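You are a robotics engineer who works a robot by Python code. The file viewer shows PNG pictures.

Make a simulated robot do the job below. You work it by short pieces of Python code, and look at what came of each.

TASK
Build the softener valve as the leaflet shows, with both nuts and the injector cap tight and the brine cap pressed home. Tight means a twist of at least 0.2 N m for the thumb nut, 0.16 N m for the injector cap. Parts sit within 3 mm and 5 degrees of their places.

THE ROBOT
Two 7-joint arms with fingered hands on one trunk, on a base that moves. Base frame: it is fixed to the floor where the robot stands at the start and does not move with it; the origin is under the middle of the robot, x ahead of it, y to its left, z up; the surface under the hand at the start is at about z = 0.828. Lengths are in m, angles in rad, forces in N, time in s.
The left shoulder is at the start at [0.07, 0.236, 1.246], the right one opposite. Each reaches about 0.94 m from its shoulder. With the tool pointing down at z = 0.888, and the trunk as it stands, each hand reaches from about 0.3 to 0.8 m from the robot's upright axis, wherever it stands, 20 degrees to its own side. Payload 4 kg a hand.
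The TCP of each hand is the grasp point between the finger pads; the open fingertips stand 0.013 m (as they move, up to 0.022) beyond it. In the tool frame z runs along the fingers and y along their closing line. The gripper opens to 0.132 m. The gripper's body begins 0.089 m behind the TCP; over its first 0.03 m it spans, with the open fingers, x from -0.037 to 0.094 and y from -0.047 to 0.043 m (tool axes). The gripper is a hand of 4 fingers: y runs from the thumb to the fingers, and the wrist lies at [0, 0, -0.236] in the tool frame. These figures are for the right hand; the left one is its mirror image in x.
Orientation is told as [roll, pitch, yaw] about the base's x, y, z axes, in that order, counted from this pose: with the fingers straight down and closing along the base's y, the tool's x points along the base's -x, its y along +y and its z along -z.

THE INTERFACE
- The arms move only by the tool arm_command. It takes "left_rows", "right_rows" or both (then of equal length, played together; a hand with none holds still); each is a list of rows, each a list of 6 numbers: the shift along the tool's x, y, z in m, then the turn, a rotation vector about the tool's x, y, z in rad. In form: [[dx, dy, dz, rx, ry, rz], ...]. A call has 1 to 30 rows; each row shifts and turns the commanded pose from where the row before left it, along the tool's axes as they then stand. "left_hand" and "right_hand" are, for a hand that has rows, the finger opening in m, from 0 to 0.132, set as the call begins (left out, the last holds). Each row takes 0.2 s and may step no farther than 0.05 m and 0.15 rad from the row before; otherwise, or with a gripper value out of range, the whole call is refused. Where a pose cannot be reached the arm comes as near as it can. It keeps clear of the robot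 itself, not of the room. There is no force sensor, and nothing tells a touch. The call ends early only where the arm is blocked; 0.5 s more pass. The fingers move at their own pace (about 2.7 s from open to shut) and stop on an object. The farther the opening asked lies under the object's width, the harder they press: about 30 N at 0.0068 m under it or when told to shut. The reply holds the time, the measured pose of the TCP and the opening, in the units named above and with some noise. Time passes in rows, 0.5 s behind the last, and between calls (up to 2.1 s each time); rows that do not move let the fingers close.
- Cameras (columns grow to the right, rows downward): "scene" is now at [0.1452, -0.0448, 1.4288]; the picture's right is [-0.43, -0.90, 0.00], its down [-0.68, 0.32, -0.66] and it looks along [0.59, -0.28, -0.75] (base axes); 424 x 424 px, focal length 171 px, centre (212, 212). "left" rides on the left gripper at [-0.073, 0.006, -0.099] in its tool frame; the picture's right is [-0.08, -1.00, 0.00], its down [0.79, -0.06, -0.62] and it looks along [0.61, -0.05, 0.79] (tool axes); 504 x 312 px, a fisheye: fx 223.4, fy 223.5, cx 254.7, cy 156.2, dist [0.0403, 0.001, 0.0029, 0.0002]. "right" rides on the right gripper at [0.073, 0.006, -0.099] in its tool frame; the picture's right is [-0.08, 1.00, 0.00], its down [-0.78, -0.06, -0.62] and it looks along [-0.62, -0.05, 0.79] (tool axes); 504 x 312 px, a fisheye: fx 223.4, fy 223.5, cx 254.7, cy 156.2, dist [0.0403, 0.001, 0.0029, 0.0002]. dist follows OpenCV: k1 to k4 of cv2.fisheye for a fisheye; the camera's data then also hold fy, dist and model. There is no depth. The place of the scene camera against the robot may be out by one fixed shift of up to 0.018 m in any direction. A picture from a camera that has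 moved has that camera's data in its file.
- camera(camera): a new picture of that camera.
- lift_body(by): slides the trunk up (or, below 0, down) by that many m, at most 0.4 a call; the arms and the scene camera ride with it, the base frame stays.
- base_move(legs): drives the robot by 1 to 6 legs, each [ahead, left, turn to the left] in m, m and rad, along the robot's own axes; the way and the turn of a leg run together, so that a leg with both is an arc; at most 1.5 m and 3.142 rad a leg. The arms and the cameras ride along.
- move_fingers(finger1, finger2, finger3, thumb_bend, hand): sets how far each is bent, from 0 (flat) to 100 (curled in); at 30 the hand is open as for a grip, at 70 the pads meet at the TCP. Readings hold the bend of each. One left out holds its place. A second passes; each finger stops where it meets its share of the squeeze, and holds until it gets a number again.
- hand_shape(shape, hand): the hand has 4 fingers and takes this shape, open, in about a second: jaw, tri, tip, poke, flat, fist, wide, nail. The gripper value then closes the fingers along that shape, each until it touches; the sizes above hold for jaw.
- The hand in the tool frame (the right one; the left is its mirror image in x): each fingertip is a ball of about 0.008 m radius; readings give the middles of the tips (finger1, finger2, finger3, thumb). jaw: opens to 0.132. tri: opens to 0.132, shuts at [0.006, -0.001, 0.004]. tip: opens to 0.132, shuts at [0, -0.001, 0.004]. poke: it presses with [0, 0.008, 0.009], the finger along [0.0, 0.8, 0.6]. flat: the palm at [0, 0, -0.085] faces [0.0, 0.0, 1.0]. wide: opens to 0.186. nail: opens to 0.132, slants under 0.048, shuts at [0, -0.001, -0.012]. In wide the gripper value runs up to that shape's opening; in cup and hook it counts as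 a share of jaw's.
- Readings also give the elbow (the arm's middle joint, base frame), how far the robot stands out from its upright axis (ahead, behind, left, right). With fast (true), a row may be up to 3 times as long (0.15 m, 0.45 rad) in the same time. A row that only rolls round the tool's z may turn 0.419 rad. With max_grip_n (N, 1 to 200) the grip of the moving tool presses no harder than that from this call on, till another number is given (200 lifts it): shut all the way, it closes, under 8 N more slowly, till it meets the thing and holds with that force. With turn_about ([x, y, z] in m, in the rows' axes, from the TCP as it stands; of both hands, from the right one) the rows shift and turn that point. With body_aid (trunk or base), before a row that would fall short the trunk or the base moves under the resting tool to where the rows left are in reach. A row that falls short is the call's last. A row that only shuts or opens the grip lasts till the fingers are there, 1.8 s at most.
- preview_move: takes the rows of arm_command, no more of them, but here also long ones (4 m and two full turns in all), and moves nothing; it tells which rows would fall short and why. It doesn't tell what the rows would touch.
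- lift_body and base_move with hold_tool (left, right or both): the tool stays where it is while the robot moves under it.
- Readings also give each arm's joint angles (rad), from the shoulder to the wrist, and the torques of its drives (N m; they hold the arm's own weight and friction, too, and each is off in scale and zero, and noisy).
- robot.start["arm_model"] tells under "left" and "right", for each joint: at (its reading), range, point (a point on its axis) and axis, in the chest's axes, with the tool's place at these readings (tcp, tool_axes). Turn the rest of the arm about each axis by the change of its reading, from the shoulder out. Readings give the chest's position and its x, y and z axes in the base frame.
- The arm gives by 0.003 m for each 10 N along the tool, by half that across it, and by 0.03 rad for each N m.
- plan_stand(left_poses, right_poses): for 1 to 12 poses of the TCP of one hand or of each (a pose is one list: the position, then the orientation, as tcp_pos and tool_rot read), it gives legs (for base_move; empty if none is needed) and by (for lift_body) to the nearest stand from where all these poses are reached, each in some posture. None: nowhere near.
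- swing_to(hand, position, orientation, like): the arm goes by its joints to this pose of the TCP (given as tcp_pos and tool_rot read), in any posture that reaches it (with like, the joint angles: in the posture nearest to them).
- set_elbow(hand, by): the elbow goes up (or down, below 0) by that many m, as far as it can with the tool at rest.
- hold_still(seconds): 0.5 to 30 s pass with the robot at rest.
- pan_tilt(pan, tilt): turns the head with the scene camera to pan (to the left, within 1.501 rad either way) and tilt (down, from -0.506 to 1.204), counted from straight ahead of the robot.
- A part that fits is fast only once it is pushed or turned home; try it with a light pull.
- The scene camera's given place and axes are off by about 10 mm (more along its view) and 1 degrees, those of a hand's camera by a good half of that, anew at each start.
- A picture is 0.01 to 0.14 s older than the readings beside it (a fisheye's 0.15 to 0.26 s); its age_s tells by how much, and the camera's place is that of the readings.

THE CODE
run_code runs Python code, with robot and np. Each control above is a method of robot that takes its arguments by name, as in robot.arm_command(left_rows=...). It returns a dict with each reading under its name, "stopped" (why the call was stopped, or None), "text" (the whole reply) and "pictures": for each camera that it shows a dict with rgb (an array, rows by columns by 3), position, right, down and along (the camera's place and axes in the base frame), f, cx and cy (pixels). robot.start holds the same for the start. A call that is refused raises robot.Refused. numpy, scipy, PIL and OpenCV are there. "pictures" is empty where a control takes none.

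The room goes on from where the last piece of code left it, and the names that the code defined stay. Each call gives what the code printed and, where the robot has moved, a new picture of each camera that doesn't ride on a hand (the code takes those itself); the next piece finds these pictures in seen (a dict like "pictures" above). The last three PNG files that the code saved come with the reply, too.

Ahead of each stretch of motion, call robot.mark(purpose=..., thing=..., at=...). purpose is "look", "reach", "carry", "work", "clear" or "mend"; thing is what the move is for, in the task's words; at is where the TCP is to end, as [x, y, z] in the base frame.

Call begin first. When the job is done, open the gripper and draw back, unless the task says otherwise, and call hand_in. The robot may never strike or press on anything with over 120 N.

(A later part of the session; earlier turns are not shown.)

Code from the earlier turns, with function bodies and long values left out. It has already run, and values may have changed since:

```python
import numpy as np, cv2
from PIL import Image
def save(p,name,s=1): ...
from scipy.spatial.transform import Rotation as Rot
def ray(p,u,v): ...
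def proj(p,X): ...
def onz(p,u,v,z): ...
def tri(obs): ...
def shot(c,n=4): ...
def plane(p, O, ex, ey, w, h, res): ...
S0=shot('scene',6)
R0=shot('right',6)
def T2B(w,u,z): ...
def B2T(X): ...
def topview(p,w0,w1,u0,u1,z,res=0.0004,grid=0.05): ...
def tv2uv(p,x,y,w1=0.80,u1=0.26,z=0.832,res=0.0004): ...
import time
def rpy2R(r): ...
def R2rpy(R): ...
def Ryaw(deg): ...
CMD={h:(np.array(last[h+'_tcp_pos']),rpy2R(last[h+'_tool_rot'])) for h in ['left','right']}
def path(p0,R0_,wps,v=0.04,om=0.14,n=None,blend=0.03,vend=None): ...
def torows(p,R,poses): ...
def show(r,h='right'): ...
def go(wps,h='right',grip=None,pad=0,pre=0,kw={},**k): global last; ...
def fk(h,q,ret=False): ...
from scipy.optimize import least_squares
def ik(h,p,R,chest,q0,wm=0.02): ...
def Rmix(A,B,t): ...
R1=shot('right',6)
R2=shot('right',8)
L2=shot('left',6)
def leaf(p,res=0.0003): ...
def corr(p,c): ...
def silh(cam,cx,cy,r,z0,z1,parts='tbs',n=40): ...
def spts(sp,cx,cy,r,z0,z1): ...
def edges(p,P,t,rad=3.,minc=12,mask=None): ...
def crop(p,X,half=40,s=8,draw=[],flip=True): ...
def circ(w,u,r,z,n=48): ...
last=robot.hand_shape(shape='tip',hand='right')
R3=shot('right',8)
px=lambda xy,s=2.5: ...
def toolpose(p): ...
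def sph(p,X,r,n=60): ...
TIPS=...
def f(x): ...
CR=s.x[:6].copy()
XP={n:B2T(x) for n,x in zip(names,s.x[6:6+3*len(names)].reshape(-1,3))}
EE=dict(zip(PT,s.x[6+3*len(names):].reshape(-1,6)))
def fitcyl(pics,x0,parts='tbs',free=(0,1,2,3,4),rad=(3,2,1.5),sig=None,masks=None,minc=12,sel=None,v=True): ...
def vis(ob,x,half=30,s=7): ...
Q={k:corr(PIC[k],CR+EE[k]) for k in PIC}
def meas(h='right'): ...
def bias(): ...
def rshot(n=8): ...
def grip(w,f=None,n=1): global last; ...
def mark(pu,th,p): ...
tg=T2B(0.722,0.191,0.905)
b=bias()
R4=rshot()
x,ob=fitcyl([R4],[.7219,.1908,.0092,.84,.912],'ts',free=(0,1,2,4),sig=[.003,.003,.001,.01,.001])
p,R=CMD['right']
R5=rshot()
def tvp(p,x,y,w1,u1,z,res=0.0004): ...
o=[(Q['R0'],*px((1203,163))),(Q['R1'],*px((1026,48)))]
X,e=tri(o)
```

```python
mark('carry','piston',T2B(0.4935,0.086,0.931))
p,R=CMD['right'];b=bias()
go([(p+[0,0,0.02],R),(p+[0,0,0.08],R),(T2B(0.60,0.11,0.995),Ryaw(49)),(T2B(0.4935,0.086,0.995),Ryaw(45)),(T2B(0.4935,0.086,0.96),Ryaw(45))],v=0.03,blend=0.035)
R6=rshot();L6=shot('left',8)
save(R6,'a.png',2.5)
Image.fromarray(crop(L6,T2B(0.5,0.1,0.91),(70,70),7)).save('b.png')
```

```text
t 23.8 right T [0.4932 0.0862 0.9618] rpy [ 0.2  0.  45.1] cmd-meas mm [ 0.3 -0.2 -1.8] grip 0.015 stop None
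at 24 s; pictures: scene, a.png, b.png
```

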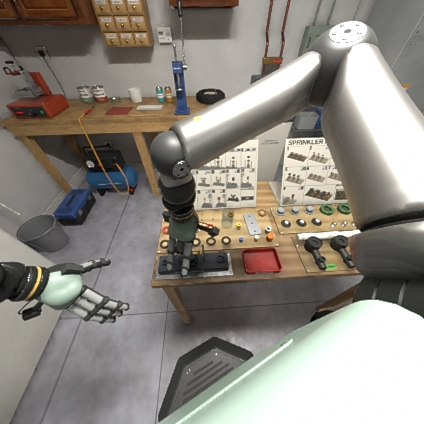

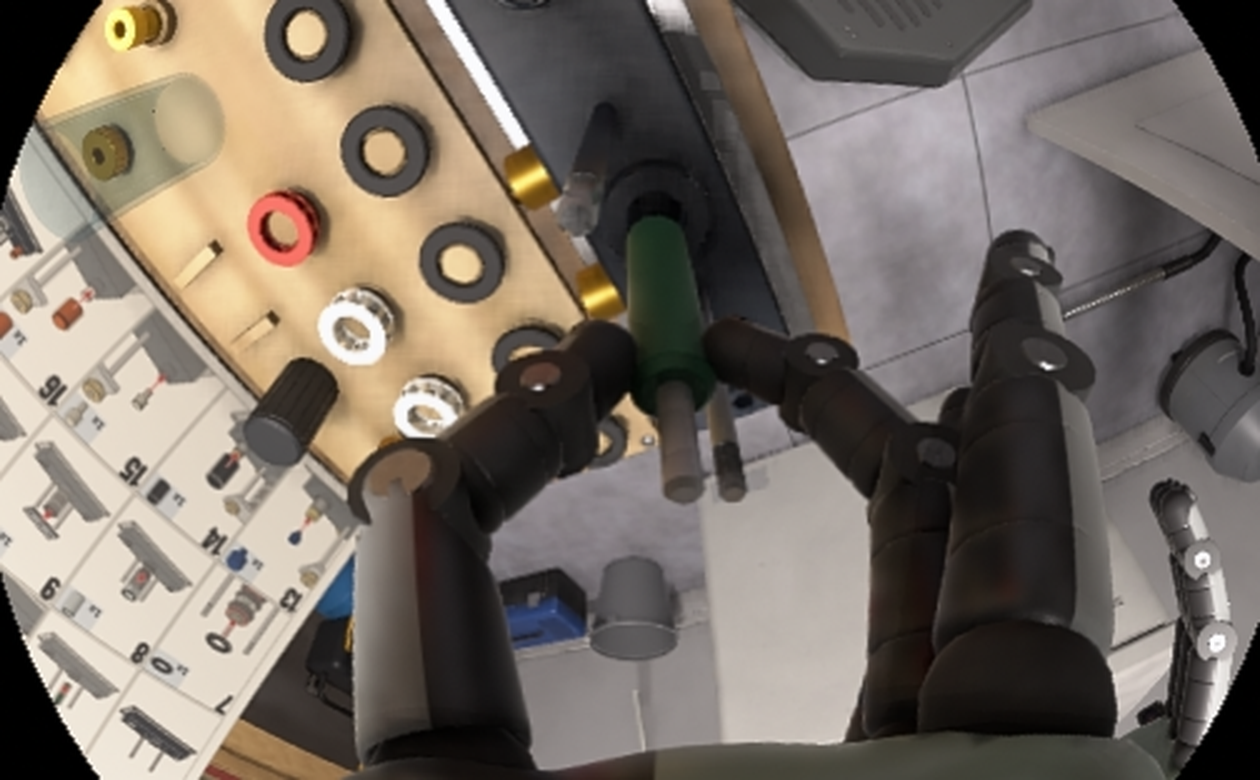

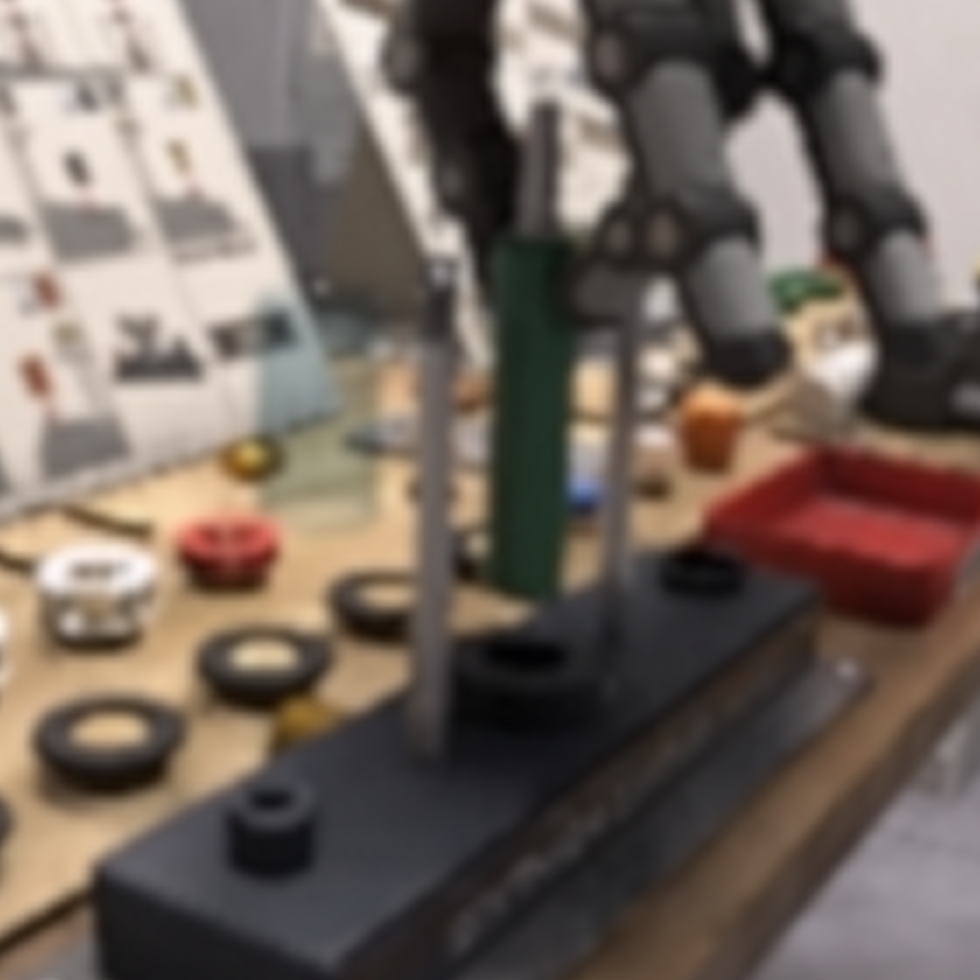

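```python
def gam(p,g=0.55):
    q={k:v for k,v in p.items() if k!='_f'};q['rgb']=(255*(p['rgb']/255.)**g).astype(np.uint8);return q
R6=rshot(24);L6=shot('left',24)
# left camera pose from known parts
LP=dict(seal2=(108,735),seal3=(265,657),red2=(229,541),white2=(97,570),brine=(272,798),nutR=(252,452))
c0=proj(L6,T2B(0.5,0.1,0.91))
def fromcrop(c,half,s,x,y,flip=True):
    hx,hy=(half,half) if np.isscalar(half) else half
    if flip: x=2*hx*s-1-x;y=2*hy*s-1-y
    return np.array([c[0]-hx+x/s,c[1]-hy+y/s])
G6=gam(R6)
Image.fromarray(crop(G6,(255,90),(70,70),8,[(circ(.4935,.086,.0105,.868),(255,0,255)),(circ(.4935,.086,.02,.868),(255,0,255))],flip=False)).save('a.png')
Image.fromarray(crop(gam(L6),(245,150),(110,80),6)).save('b.png')
```

```text
at 24 s; pictures: a.png, b.png
```

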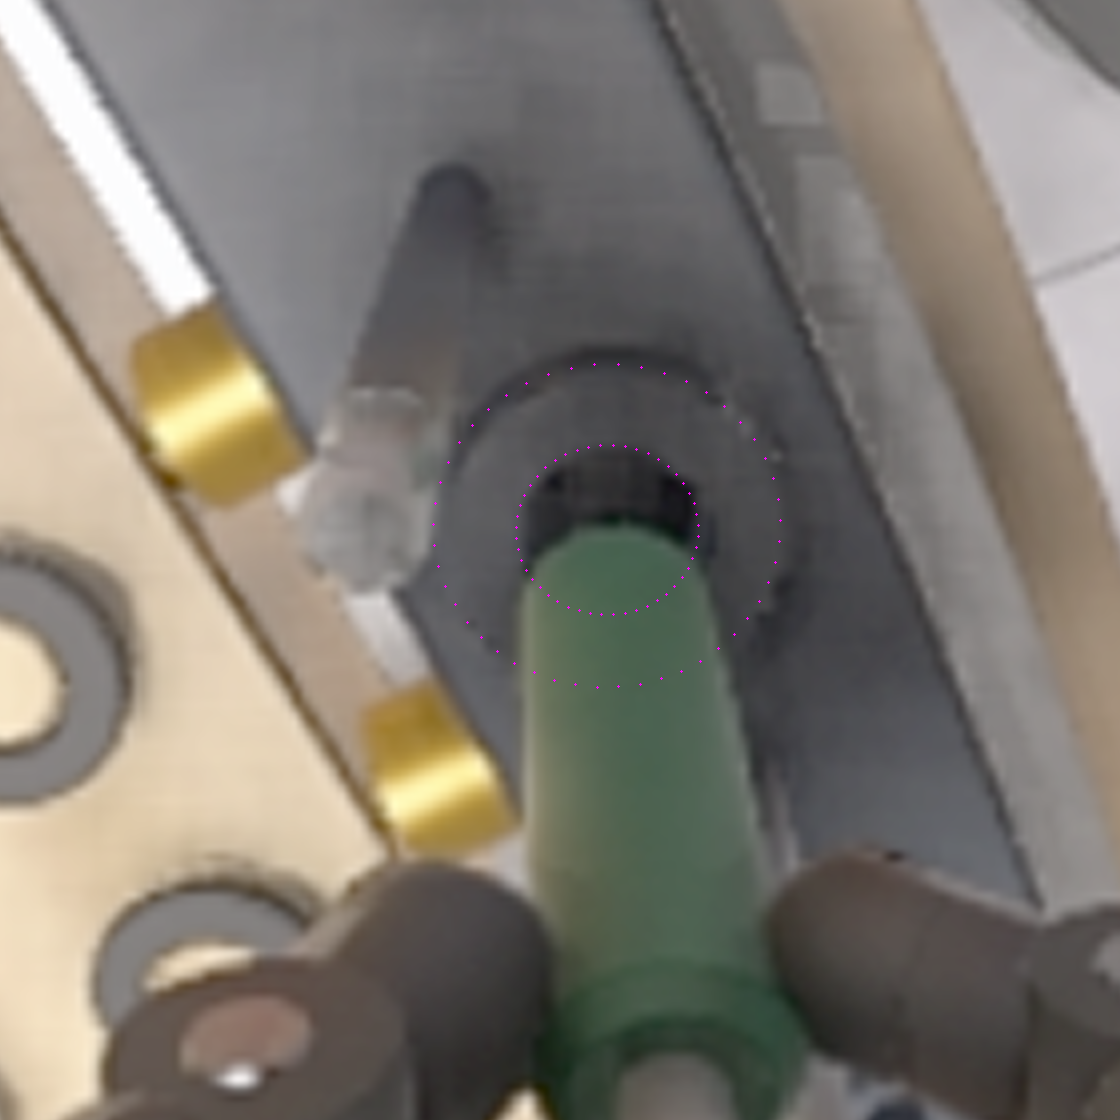

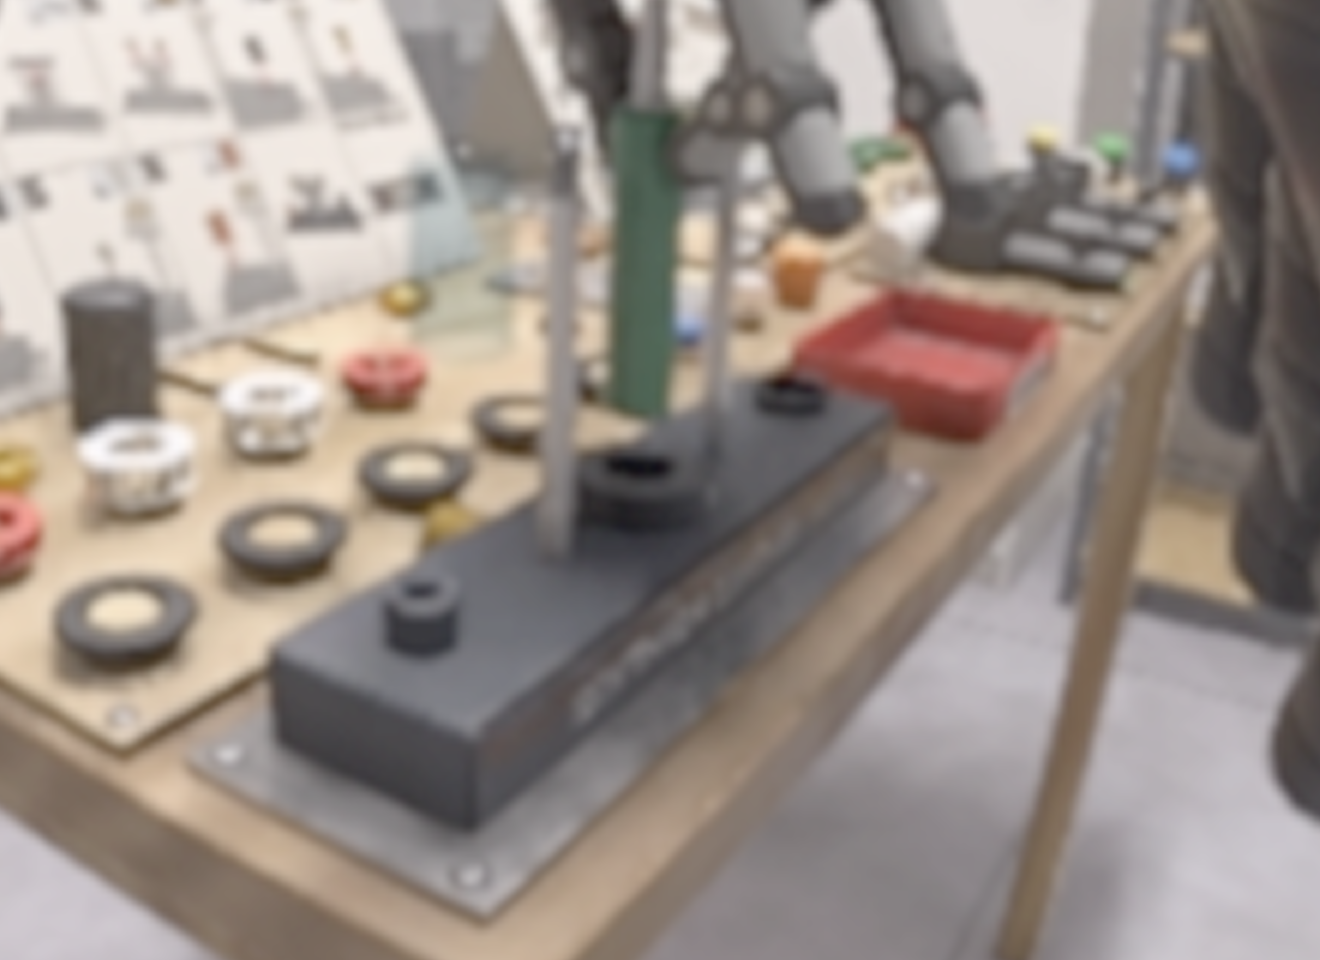

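```python
fc=lambda x,y:fromcrop((245,150),(110,80),6,x,y)
LP=[((.5836,.1935,.8425),fc(125,612)),((.5829,.1334,.8425),fc(282,533)),((.5821,.0729,.8425),fc(415,467)),((.6468,.0114,.848),fc(385,365)),((.6488,.1322,.853),fc(137,443)),((.6472,.0707,.853),fc(270,391)),((.4943,.1807,.868),fc(422,591)),((.5598,.2167,.8315),fc(122,718)),((.531,.2087,.8315),fc(228,752)),((.493,.129,.96),fc(567,130))]
def f(c): 
    q=corr(L6,c);return np.concatenate([(proj(q,T2B(*X))-uv)/.7 for X,uv in LP]+[c[:3]/.005,c[3:]/.009])
s=least_squares(f,np.zeros(6),loss='soft_l1',x_scale=1e-3);CL=s.x;print(CL*1000,s.fun.round(1))
def uncorr(p,c):
    M=np.stack([p['right'],p['down'],p['along']],1)@Rot.from_rotvec(c[3:6]).as_matrix().T
    q=dict(p);q['position']=p['position']-M@c[:3];q['right'],q['down'],q['along']=M.T;return q
RAW=dict(R0=R0,R1=R1,R2=R2,R3=R3,R4=uncorr(R4,CR),R6=uncorr(R6,CR),L2=L2)
PAR={}
OBJ={}
def addobj(n,w,u,g,r=None,z0=None,z1=None):
    PAR[n+'.w']=w;PAR[n+'.u']=u
    for k,v in zip(['r','z0','z1'],[r,z0,z1]):
        if g+'.'+k not in PAR:PAR[g+'.'+k]=v
    OBJ[n]=[n+'.w',n+'.u',g+'.r',g+'.z0',g+'.z1']
for i in range(1,6): addobj('seal%d'%i,*XP['seal%d'%i][:2],'seal',.0197,.838,.8425)
for i in (1,2): addobj('red%d'%i,*XP['red%d'%i][:2],'red',.018,.839,.848);addobj('white%d'%i,*XP['white%d'%i][:2],'white',.018,.839,.853)
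addobj('nutL',.6973,.1536,'nut',.0125,.832,.843);addobj('nutR',.717,-.087,'nut')
addobj('cap',.709,.091,'cap',.017,.831,.885)
OBS=dict(R0='seal1 seal2 seal3 seal4 seal5 red2 nutR',R1='seal1 seal2 seal3 seal4 seal5 red1 red2 white1 white2 nutL nutR cap',R2='seal1 seal2 red1 red2 white1 white2 nutL nutR cap',R3='seal1 seal2 red1 white1 nutL',R4='seal1 seal2 red1 white1 nutL',R6='seal3 seal4 seal5 red2 white2 cap',L2='seal1 seal2 seal3 seal4 red2 white1 white2 cap')
EE.update(R4=np.zeros(6),R6=np.zeros(6),L2=np.zeros(6))
def partsof(n,pn):
    if pn[0]=='L' : return 'ts' if n=='cap' else 't'
    return 'tbs' if n=='cap' else ('t' if n[:5]=='white' else 'tb')
def camof(pn): return corr(RAW[pn],(CR if pn[0]=='R' else CL)+EE[pn])
def BA(rads=(3,2,1.5)):
    global CR,CL
    keys=list(PAR);P0=np.array([PAR[k] for k in keys]);pn=list(OBS)
    for rd in rads:
        ob={}
        for p in pn:
            q=camof(p);ob[p]=[]
            for n in OBS[p].split():
                x=[PAR[k] for k in OBJ[n]];sp=silh(q['position'],*x,parts=partsof(n,p),n=32)
                e,nn,ok=edges(q,*spts(sp,*x),rad=rd)
                ob[p].append(([keys.index(k) for k in OBJ[n]],sp[ok],e[ok],nn[ok]))
        def f(y):
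            cr,cl=y[:6],y[6:12];E=y[12:12+6*len(pn)].reshape(-1,6);P=y[12+6*len(pn):]
            r=[cr[:3]/.005,cr[3:]/.009,cl[:3]/.005,cl[3:]/.009,(E[:,:3]/.0004).ravel(),(E[:,3:]/.002).ravel(),(P-P0)/.005]
            for p,i,uv in TIPS: r.append((proj(corr(p,cr),p['tcp']+p['R']@p['tips'][i])-uv)/1.0)
            q=corr(RAW['L2'],cl+E[pn.index('L2')])
            for X,uv in LP[6:9]: r.append((proj(q,T2B(*X))-uv)/1.5)
            for j,p in enumerate(pn):
                q=corr(RAW[p],(cr if p[0]=='R' else cl)+E[j])
                for ix,sp,e,nn in ob[p]:
                    d=((proj(q,spts(sp,*P[ix])[0])-e)*nn).sum(1)/.3
                    r.append(.5*np.sign(d)*np.sqrt(np.log1p(d*d)))
            return np.concatenate(r)
        s=least_squares(f,np.r_[CR,CL,np.concatenate([EE[p] for p in pn]),[PAR[k] for k in keys]],x_scale=1e-3,max_nfev=15)
        y=s.x;CR,CL=y[:6].copy(),y[6:12].copy()
        for j,p in enumerate(pn):EE[p]=y[12+6*j:18+6*j].copy()
        for k,v in zip(keys,y[12+6*len(pn):]):PAR[k]=v
    sd=np.sqrt(np.diag(np.linalg.inv(s.jac.T@s.jac)))
    print('CR',(CR*1000).round(1),(sd[:6]*1000).round(1),'CL',(CL*1000).round(1))
    for p in pn:print(p,(EE[p]*1000).round(1))
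    for n in OBJ:print(n,np.round([PAR[k] for k in OBJ[n]],4))
t0=time.time();BA();print(time.time()-t0)
```

```text
[-0.95975085 -2.9376931   7.12821716 -8.48528711 -1.5175995  11.6012162 ] [ 0.6  0.3 -0.5  0.7 -0.6  0.7  0.3  0.7  0.9 -0.6 -0.6 -0.3 -0.6 -2.3
  0.5  0.  -0.1  1.8  0.2 -2.5 -0.2 -0.6  1.4 -0.9 -0.2  1.3]
CR [-7.3  4.3 -3.  -1.4  7.6 -2.5] [0.4 0.4 0.5 2.2 1.9 1.8] CL [-0.5 -0.8  0.9  1.5 -0.9 -4.8]
R0 [ 0.  -0.1 -0.1  1.   1.5  0.2]
R1 [-0.  -0.1 -0.2  1.1  0.9 -1.3]
R2 [ 0.1 -0.   0.4 -1.5 -1.4 -0.4]
R3 [-0.2  0.3  0.  -1.9 -1.3  0.4]
R4 [ 0.2 -0.2 -0.4  1.3  1.5 -0.1]
R6 [-0.1 -0.1 -0.   0.7 -0.4  0.5]
L2 [-0.  -0.   0.   0.1 -0.  -0.2]
seal1 [0.5837 0.1943 0.0197 0.8385 0.8427]
seal2 [0.5833 0.1339 0.0197 0.8385 0.8427]
seal3 [0.5824 0.0735 0.0197 0.8385 0.8427]
seal4 [0.5812 0.0131 0.0197 0.8385 0.8427]
seal5 [ 0.58   -0.0472  0.0197  0.8385  0.8427]
red1 [0.6503 0.1927 0.0181 0.8396 0.8467]
white1 [0.6494 0.1324 0.0176 0.839  0.8537]
red2 [0.647  0.0113 0.0181 0.8396 0.8467]
white2 [0.6477 0.0717 0.0176 0.839  0.8537]
nutL [0.6976 0.1541 0.0125 0.8327 0.8463]
nutR [ 0.7159 -0.0866  0.0125  0.8327  0.8463]
cap [0.7149 0.0882 0.018  0.831  0.882 ]
63.668044567108154
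at 24 s; pictures: none, as the robot has not moved
```

```python
Q={k:camof(k) for k in RAW}
G6=gam(Q['R6']);GL6=gam(corr(L6,CL));GL2=gam(Q['L2']);G0=gam(Q['R0'])
out=[]
xh,ob=fitcyl([G6,GL2,G0],[.4925,.0865,.0108,.86,.869],['i','T','T'],free=(0,1,2,4),minc=6,rad=(2,1.5,1.2));out.append(vis(ob,xh,28,7))
xb,ob=fitcyl([G6,GL2,G0],[xh[0],xh[1],.021,.858,.869],['tb','tb','tb'],minc=5,rad=(2,1.5,1.2));out.append(vis(ob,xb,28,7))
xf,ob=fitcyl([G6,GL6],[.4932,.0862,.0093,.887,.915],'bs',free=(0,1,2,3),minc=6,rad=(3,2,1.5));out.append(np.pad(vis(ob,xf,28,7),((0,0),(0,392),(0,0))))
xt_,ob=fitcyl([G6,GL6],[.4932,.0862,.0093,.92,.945],'s',free=(0,1,2),minc=6,rad=(3,2,1.5))
Image.fromarray(np.vstack(out)).save('a.png')
xrL,ob=fitcyl([GL2,G0,gam(Q['R1'])],[.493,.129,.0038,.87,.94],'s',free=(0,1,2),minc=6,rad=(3,2,1.5))
xrR,ob=fitcyl([GL2,G0,G6],[.492,.044,.0038,.87,.94],'s',free=(0,1,2),minc=6,rad=(3,2,1.5))
```

```text
[0.4929 0.0853 0.0101 0.86   0.8701] med res 0.14 n 95
[0.493  0.0858 0.0201 0.8599 0.8698] med res 0.18 n 103
[0.4944 0.0889 0.0101 0.8842 0.915 ] med res 0.09 n 65
[0.494  0.0893 0.0101 0.92   0.945 ] med res 0.16 n 23
[0.4944 0.1267 0.0039 0.87   0.94  ] med res 0.23 n 99
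[0.4922 0.0446 0.0037 0.87   0.94  ] med res 0.25 n 95
at 24 s; pictures: a.png
```

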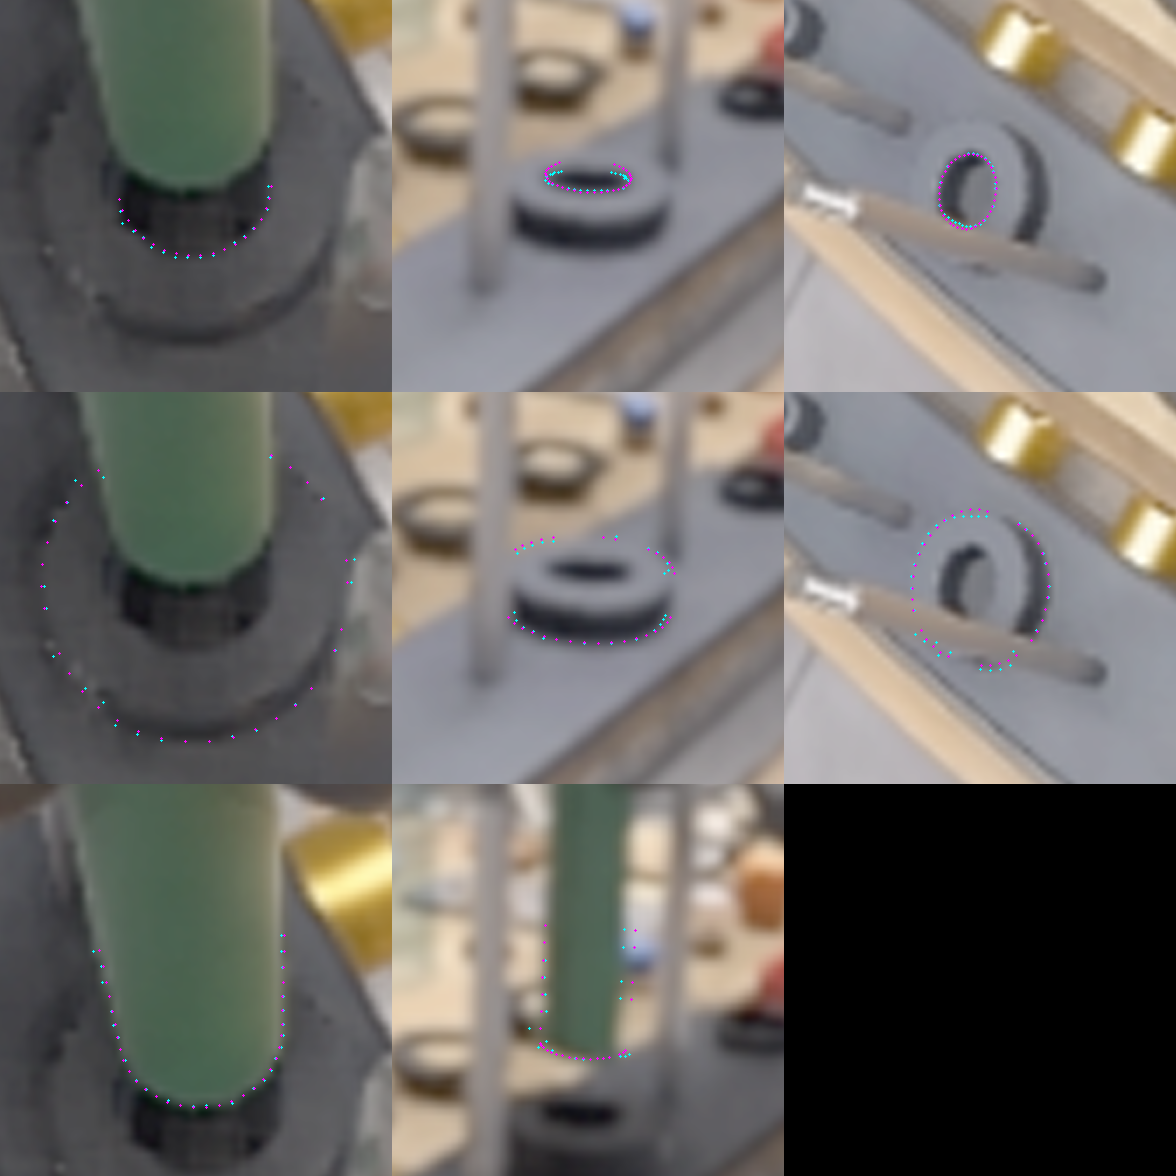

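```python
LREF=Q['L2']
def gray(p): return cv2.cvtColor(p['rgb'],cv2.COLOR_RGB2GRAY).astype(np.float32)
def hp(g):
    g=np.log(g+15);return cv2.GaussianBlur(g,(0,0),.7)-cv2.GaussianBlur(g,(0,0),4)
mL=np.zeros((312,504),np.uint8)
cv2.fillPoly(mL,[np.array([fc(*a) for a in [(100,690),(270,640),(480,720),(880,440),(1050,330),(1170,300),(900,650),(520,950),(300,900)]]).round().astype(np.int32)],255)
mL[165:262,290:345]=0
def lshot(n=16,p=None):
    p=p or shot('left',n)
    W=np.eye(2,3,dtype=np.float32)
    cc,W=cv2.findTransformECC(hp(gray(LREF)),hp(gray(p)),W,cv2.MOTION_EUCLIDEAN,(3,100,1e-6),mL,1)
    q={k:v for k,v in LREF.items() if k!='_f'}
    q['rgb']=cv2.warpAffine(p['rgb'],W,(504,312),flags=cv2.INTER_CUBIC|cv2.WARP_INVERSE_MAP)
    print('left align',round(cc,3),(W@[245,150,1]-[245,150]).round(2))
    return q
L6a=lshot(p=L6)
print(proj(corr(L6,CL),T2B(.493,.086,.89))-proj(LREF,T2B(.493,.086,.89)))
out=[]
for z0,z1 in[(.888,.912),(.912,.945)]:
    xf,ob=fitcyl([Q['R6'],L6a],[.4932,.0862,.0094,z0,z1],'s',free=(0,1),minc=6,rad=(2,1.5));out.append(vis(ob,xf,28,7))
    for p,sp,e,nn in ob: print(((proj(p,spts(sp,*xf)[0])-e)*nn).sum(1).round(1))
xf,ob=fitcyl([Q['R6'],L6a],[.4932,.0862,.0094,.887,.912],'bs',free=(0,1,3),minc=6,rad=(2,1.5));out.append(vis(ob,xf,28,7))
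xh,ob=fitcyl([Q['R6'],LREF,Q['R0']],[.4925,.0865,.0105,.86,.869],['i','T','T'],free=(0,1,2,4),minc=4,rad=(2,1.5,1.2))
xh,ob=fitcyl([Q['R6']],[.4925,.0865,.0105,.86,.87],'i',free=(0,1,2),minc=3,rad=(2,1.5,1.2))
Image.fromarray(np.vstack(out)).save('a.png')
```

```text
left align 0.923 [ 1.28 -0.63]
[0.08017493 1.22729352]
[0.4943 0.0874 0.0094 0.888  0.912 ] med res 0.21 n 24
[-0.3  1.1 -0.1  1.5 -0.1  1.4 -0.   1.2  0.   0.3]
[ 0.4  1.3  0.2 -0.6 -0.  -0.6 -0.  -0.   0.7 -0.1  0.2 -0. ]
[0.494  0.088  0.0094 0.912  0.945 ] med res 0.2 n 30
[-0.3 -0.2  1.5 -0.2 -0.2  0.   1.4  1.5  0.5  1.5  0.9  0.1]
[ 0.3 -0.2  0.5  0.   0.5  0.   0.1 -0.3  0.  -0.2  0.3  0.   0.  -0.
 -0.2  0. ]
[0.4942 0.0874 0.0094 0.8866 0.912 ] med res 0.2 n 65
[0.4929 0.0856 0.0103 0.86   0.8698] med res 0.21 n 98
[0.4926 0.0852 0.0102 0.86   0.87  ] med res 0.08 n 22
at 24 s; pictures: a.png
```

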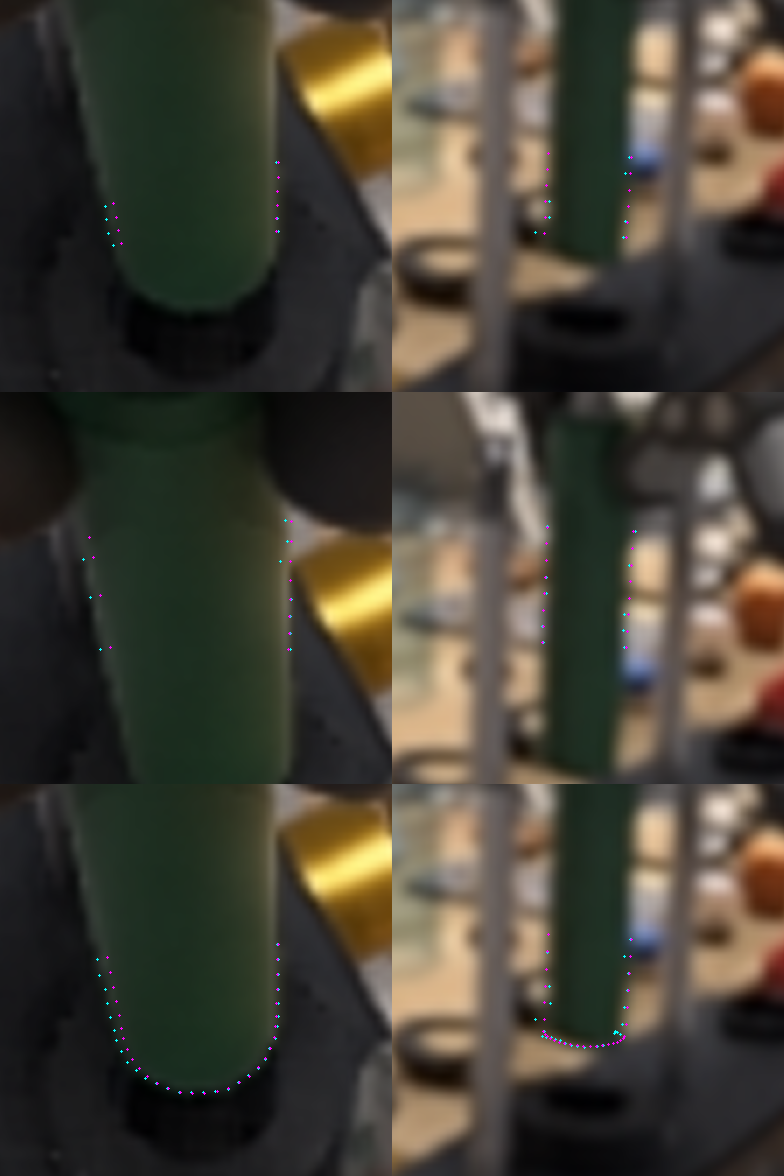

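```python
def lat(p,w,u,r,z0,z1,rad=2.5,minc=4):
    """centre line of a vertical cylinder in one picture: lateral offset (m, +left of view), apparent radius, lateral unit vector"""
    C=B2T(p['position']);d=np.array([w,u])-C[:2];d/=np.linalg.norm(d);l=np.array([-d[1],d[0]]);o=0;rr=r
    for rd in (rad,1.5):
        x=[w+o*l[0],u+o*l[1],rr,z0,z1];a0=np.arctan2(C[1]-x[1],C[0]-x[0]);h=np.arccos(rr/np.hypot(C[1]-x[1],C[0]-x[0]));res=[]
        for sg in(1,-1):
            sp=np.array([(1,a0+sg*h,f) for f in np.linspace(0,1,15)]);P,t=spts(sp,*x);e,nn,ok=edges(p,P,t,rd,minc)
            J=((proj(p,P+T2B(l[0],l[1],0)*1e-3)-proj(p,P))*nn).sum(1)/1e-3
            res.append(np.median((((e-proj(p,P))*nn).sum(1)/J)[ok]))
        o+=(res[0]+res[1])/2;rr+=(res[1]-res[0])/2
    return o,rr,l
for nm,p in [('L2',LREF),('L6a',L6a),('L6nom',corr(L6,CL))]:
    print(nm,'rodL',lat(p,.4944,.1267,.004,.885,.935)[:2],'rodR',lat(p,.4922,.0446,.004,.88,.92)[:2],'brine',lat(p,.4943,.1807,.008,.86,.866)[:2])
    xh,ob=fitcyl([p],[.4928,.0855,.0103,.86,.8698],'T',free=(0,1),minc=3,rad=(2,1.5,1.2),sig=[.002]*5)
    xh,ob=fitcyl([p],[.5837,.1943,.0197,.8385,.8427],'t',free=(0,1,4),minc=3,rad=(2,1.5,1.2),sig=[.002]*5)
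print('piston L',lat(L6a,.4928,.0855,.0094,.89,.915),lat(L6a,.4928,.0855,.0094,.915,.94))
print('piston R',lat(Q['R6'],.4928,.0855,.0094,.89,.915),lat(Q['R6'],.4928,.0855,.0094,.915,.94))
a=crop(LREF,(245,150),(110,80),5);b_=crop(L6a,(245,150),(110,80),5)
Image.fromarray(np.stack([a[...,1],b_[...,1],b_[...,1]],-1)).save('a.png')
```

```text
L2 rodL (np.float64(-0.0003394735854637358), np.float64(0.003939025836733926)) rodR (np.float64(-0.0003173130488939521), np.float64(0.0034750028833587234)) brine (np.float64(-0.0001586912645606436), np.float64(0.008202285541561485))
[0.4932 0.0857 0.0103 0.86   0.8698] med res 0.36 n 37
[0.5841 0.1933 0.0197 0.8385 0.8424] med res 0.06 n 24
L6a rodL (np.float64(-6.974820029996963e-05), np.float64(0.00397420262793585)) rodR (np.float64(-2.1297623696678508e-05), np.float64(0.0035068951994109924)) brine (np.float64(0.00046382094337875547), np.float64(0.008201140689488443))
[0.4937 0.0862 0.0103 0.86   0.8698] med res 0.22 n 33
[0.5841 0.1933 0.0197 0.8385 0.8419] med res 0.09 n 24
L6nom rodL (np.float64(0.001777115067882866), np.float64(0.004020863287020724)) rodR (np.float64(0.0019502516744349977), np.float64(0.003390321902165714)) brine (np.float64(0.0019016936557482848), np.float64(0.008477422902430023))
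[0.4945 0.0866 0.0103 0.86   0.8698] med res 0.21 n 17
[0.5862 0.1945 0.0197 0.8385 0.838 ] med res 0.12 n 24
piston L (np.float64(0.0022361712157026497), np.float64(0.009176215313964509), array([0.88135085, 0.47246235])) (np.float64(0.002469865834614457), np.float64(0.00922156658345626), array([0.88135085, 0.47246235]))
piston R (np.float64(-0.00019588848460860177), np.float64(0.009671168421068957), array([-0.92916999,  0.36965271])) (np.float64(0.00021519544543126634), np.float64(0.009646655935213093), array([-0.92916999,  0.36965271]))
at 24 s; pictures: a.png
```

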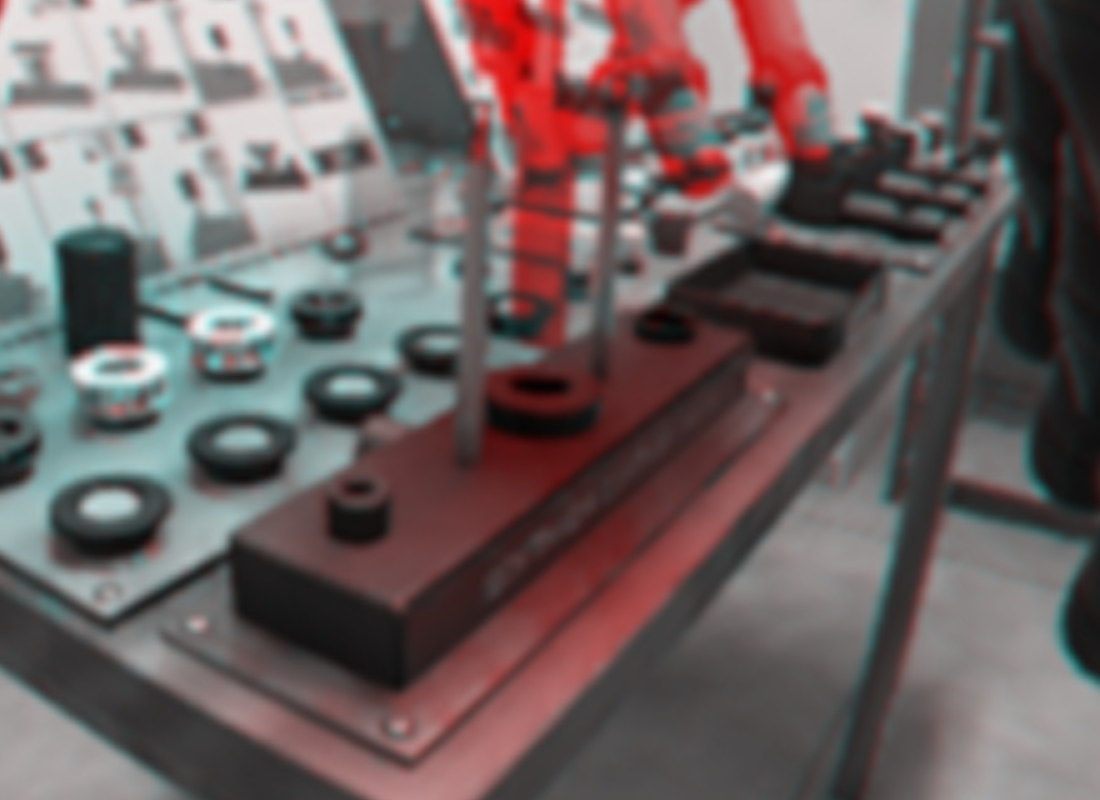

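```python
p,R=CMD['right'];p1=p+T2B(-0.0009,-0.0013,0)
go([(p1+[0,0,-0.008],R),(p1+[0,0,-0.024],R)],v=0.007,blend=0.004)
R7=rshot(12);L7=lshot()
def dual(Rp,Lp,X,name='a.png',hr=70,hl=(55,70),dr=[],g=.7):
    a=crop(gam(Rp,g),X,(hr,70),6,dr);b=crop(gam(Lp,g),X,hl,6,dr)
    Image.fromarray(np.hstack([a,b])).save(name)
dual(R7,L7,T2B(.493,.0856,.905))
print(lat(R7,.4928,.0855,.0094,.875,.895),lat(R7,.4928,.0855,.0094,.895,.915),lat(L7,.4928,.0855,.0094,.88,.915))
```

```text
t 25.3 right T [0.4914 0.0856 0.9357] rpy [ 0.1  0.  45. ] cmd-meas mm [ 1.2 -0.9  0.3] grip 0.015 stop None
left align 0.924 [ 1.38 -0.58]
(np.float64(0.00021125979238143623), np.float64(0.009759142293965555), array([-0.92802088,  0.37252817])) (np.float64(0.000505570433480518), np.float64(0.009763699569116975), array([-0.92802088,  0.37252817])) (np.float64(0.0008244435079935766), np.float64(0.008999413379484952), array([0.88135085, 0.47246235]))
at 25 s; pictures: scene, a.png
```

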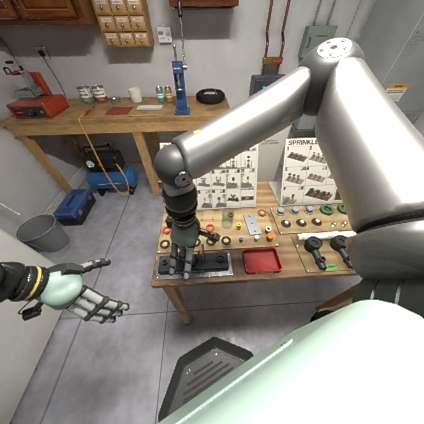

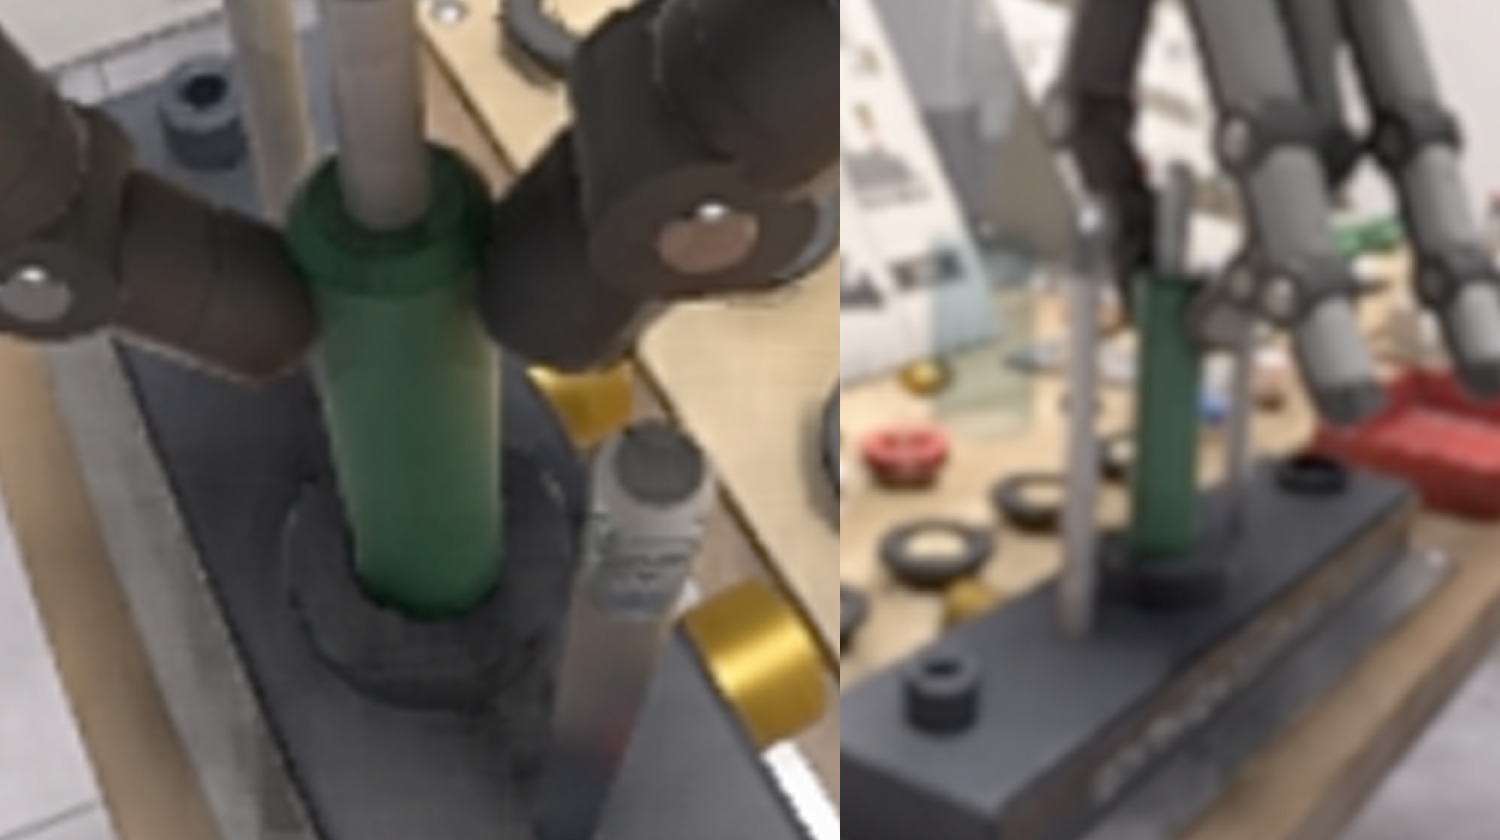

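```python
def totool(p,uv,x):
    d=p['R'].T@ray(p,*uv);o=p['R'].T@(p['position']-p['tcp']);return o+d*(x-o[0])/d[0]
q=corr(R3,CR)
for n,xy,x in [('f2 DIP',(882,354),.009),('f2 PIP',(986,462),.0105),('th DIP',(474,383),.0105),('th PIP',(350,486),.012),('f1 DIP',(1110,289),.032),('f1 PIP',(1111,376),.0335)]:
    print(n,totool(q,px(xy),x).round(4))
q=R5
for n,xy,x in [('f2 DIP',(826,353),.009),('f2 PIP',(936,453),.0105),('th DIP',(535,375),.0105),('th PIP',(398,470),.012),('f1 DIP',(1108,292),.032),('f1 PIP',(1110,375),.0335)]:
    print(n,totool(q,px(xy),x).round(4))
def tl(p,pts): return np.array(pts)@p['R'].T+p['tcp']
box=[[x,y,z] for x in np.linspace(-.037,.094,27) for y in(-.047,.043) for z in(-.089,)]+[[x,y,-.089] for x in (-.037,.094) for y in np.linspace(-.047,.043,19)]
Image.fromarray(crop(gam(L7),(245,225),(110,85),6,[(tl(R7,box),(255,0,255)),(R7['position'],(0,255,0))])).save('a.png')
S7=shot('scene',16)
Image.fromarray(np.hstack([crop(gam(S7),(185,240),(45,50),8,flip=False),crop(gam(S7),(65,292),(50,50),8,flip=False)])).save('b.png')
Image.fromarray(np.hstack([crop(gam(S0),(100,190),(60,50),7,flip=False),crop(gam(S0),(270,130),(40,50),7,flip=False)])).save('c.png')
```

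```text
f2 DIP [ 0.009   0.0445 -0.0131]
f2 PIP [ 0.0105  0.0512 -0.0469]
th DIP [ 0.0105 -0.0383 -0.017 ]
th PIP [ 0.012  -0.0538 -0.0456]
f1 DIP [ 0.032   0.0845 -0.0274]
f1 PIP [ 0.0335  0.0603 -0.0548]
f2 DIP [ 0.009   0.0324 -0.0125]
f2 PIP [ 0.0105  0.0429 -0.0444]
th DIP [ 0.0105 -0.0261 -0.0165]
th PIP [ 0.012  -0.0458 -0.0431]
f1 DIP [ 0.032   0.0827 -0.0294]
f1 PIP [ 0.0335  0.0602 -0.0554]
at 25 s; pictures: a.png, b.png, c.png
```

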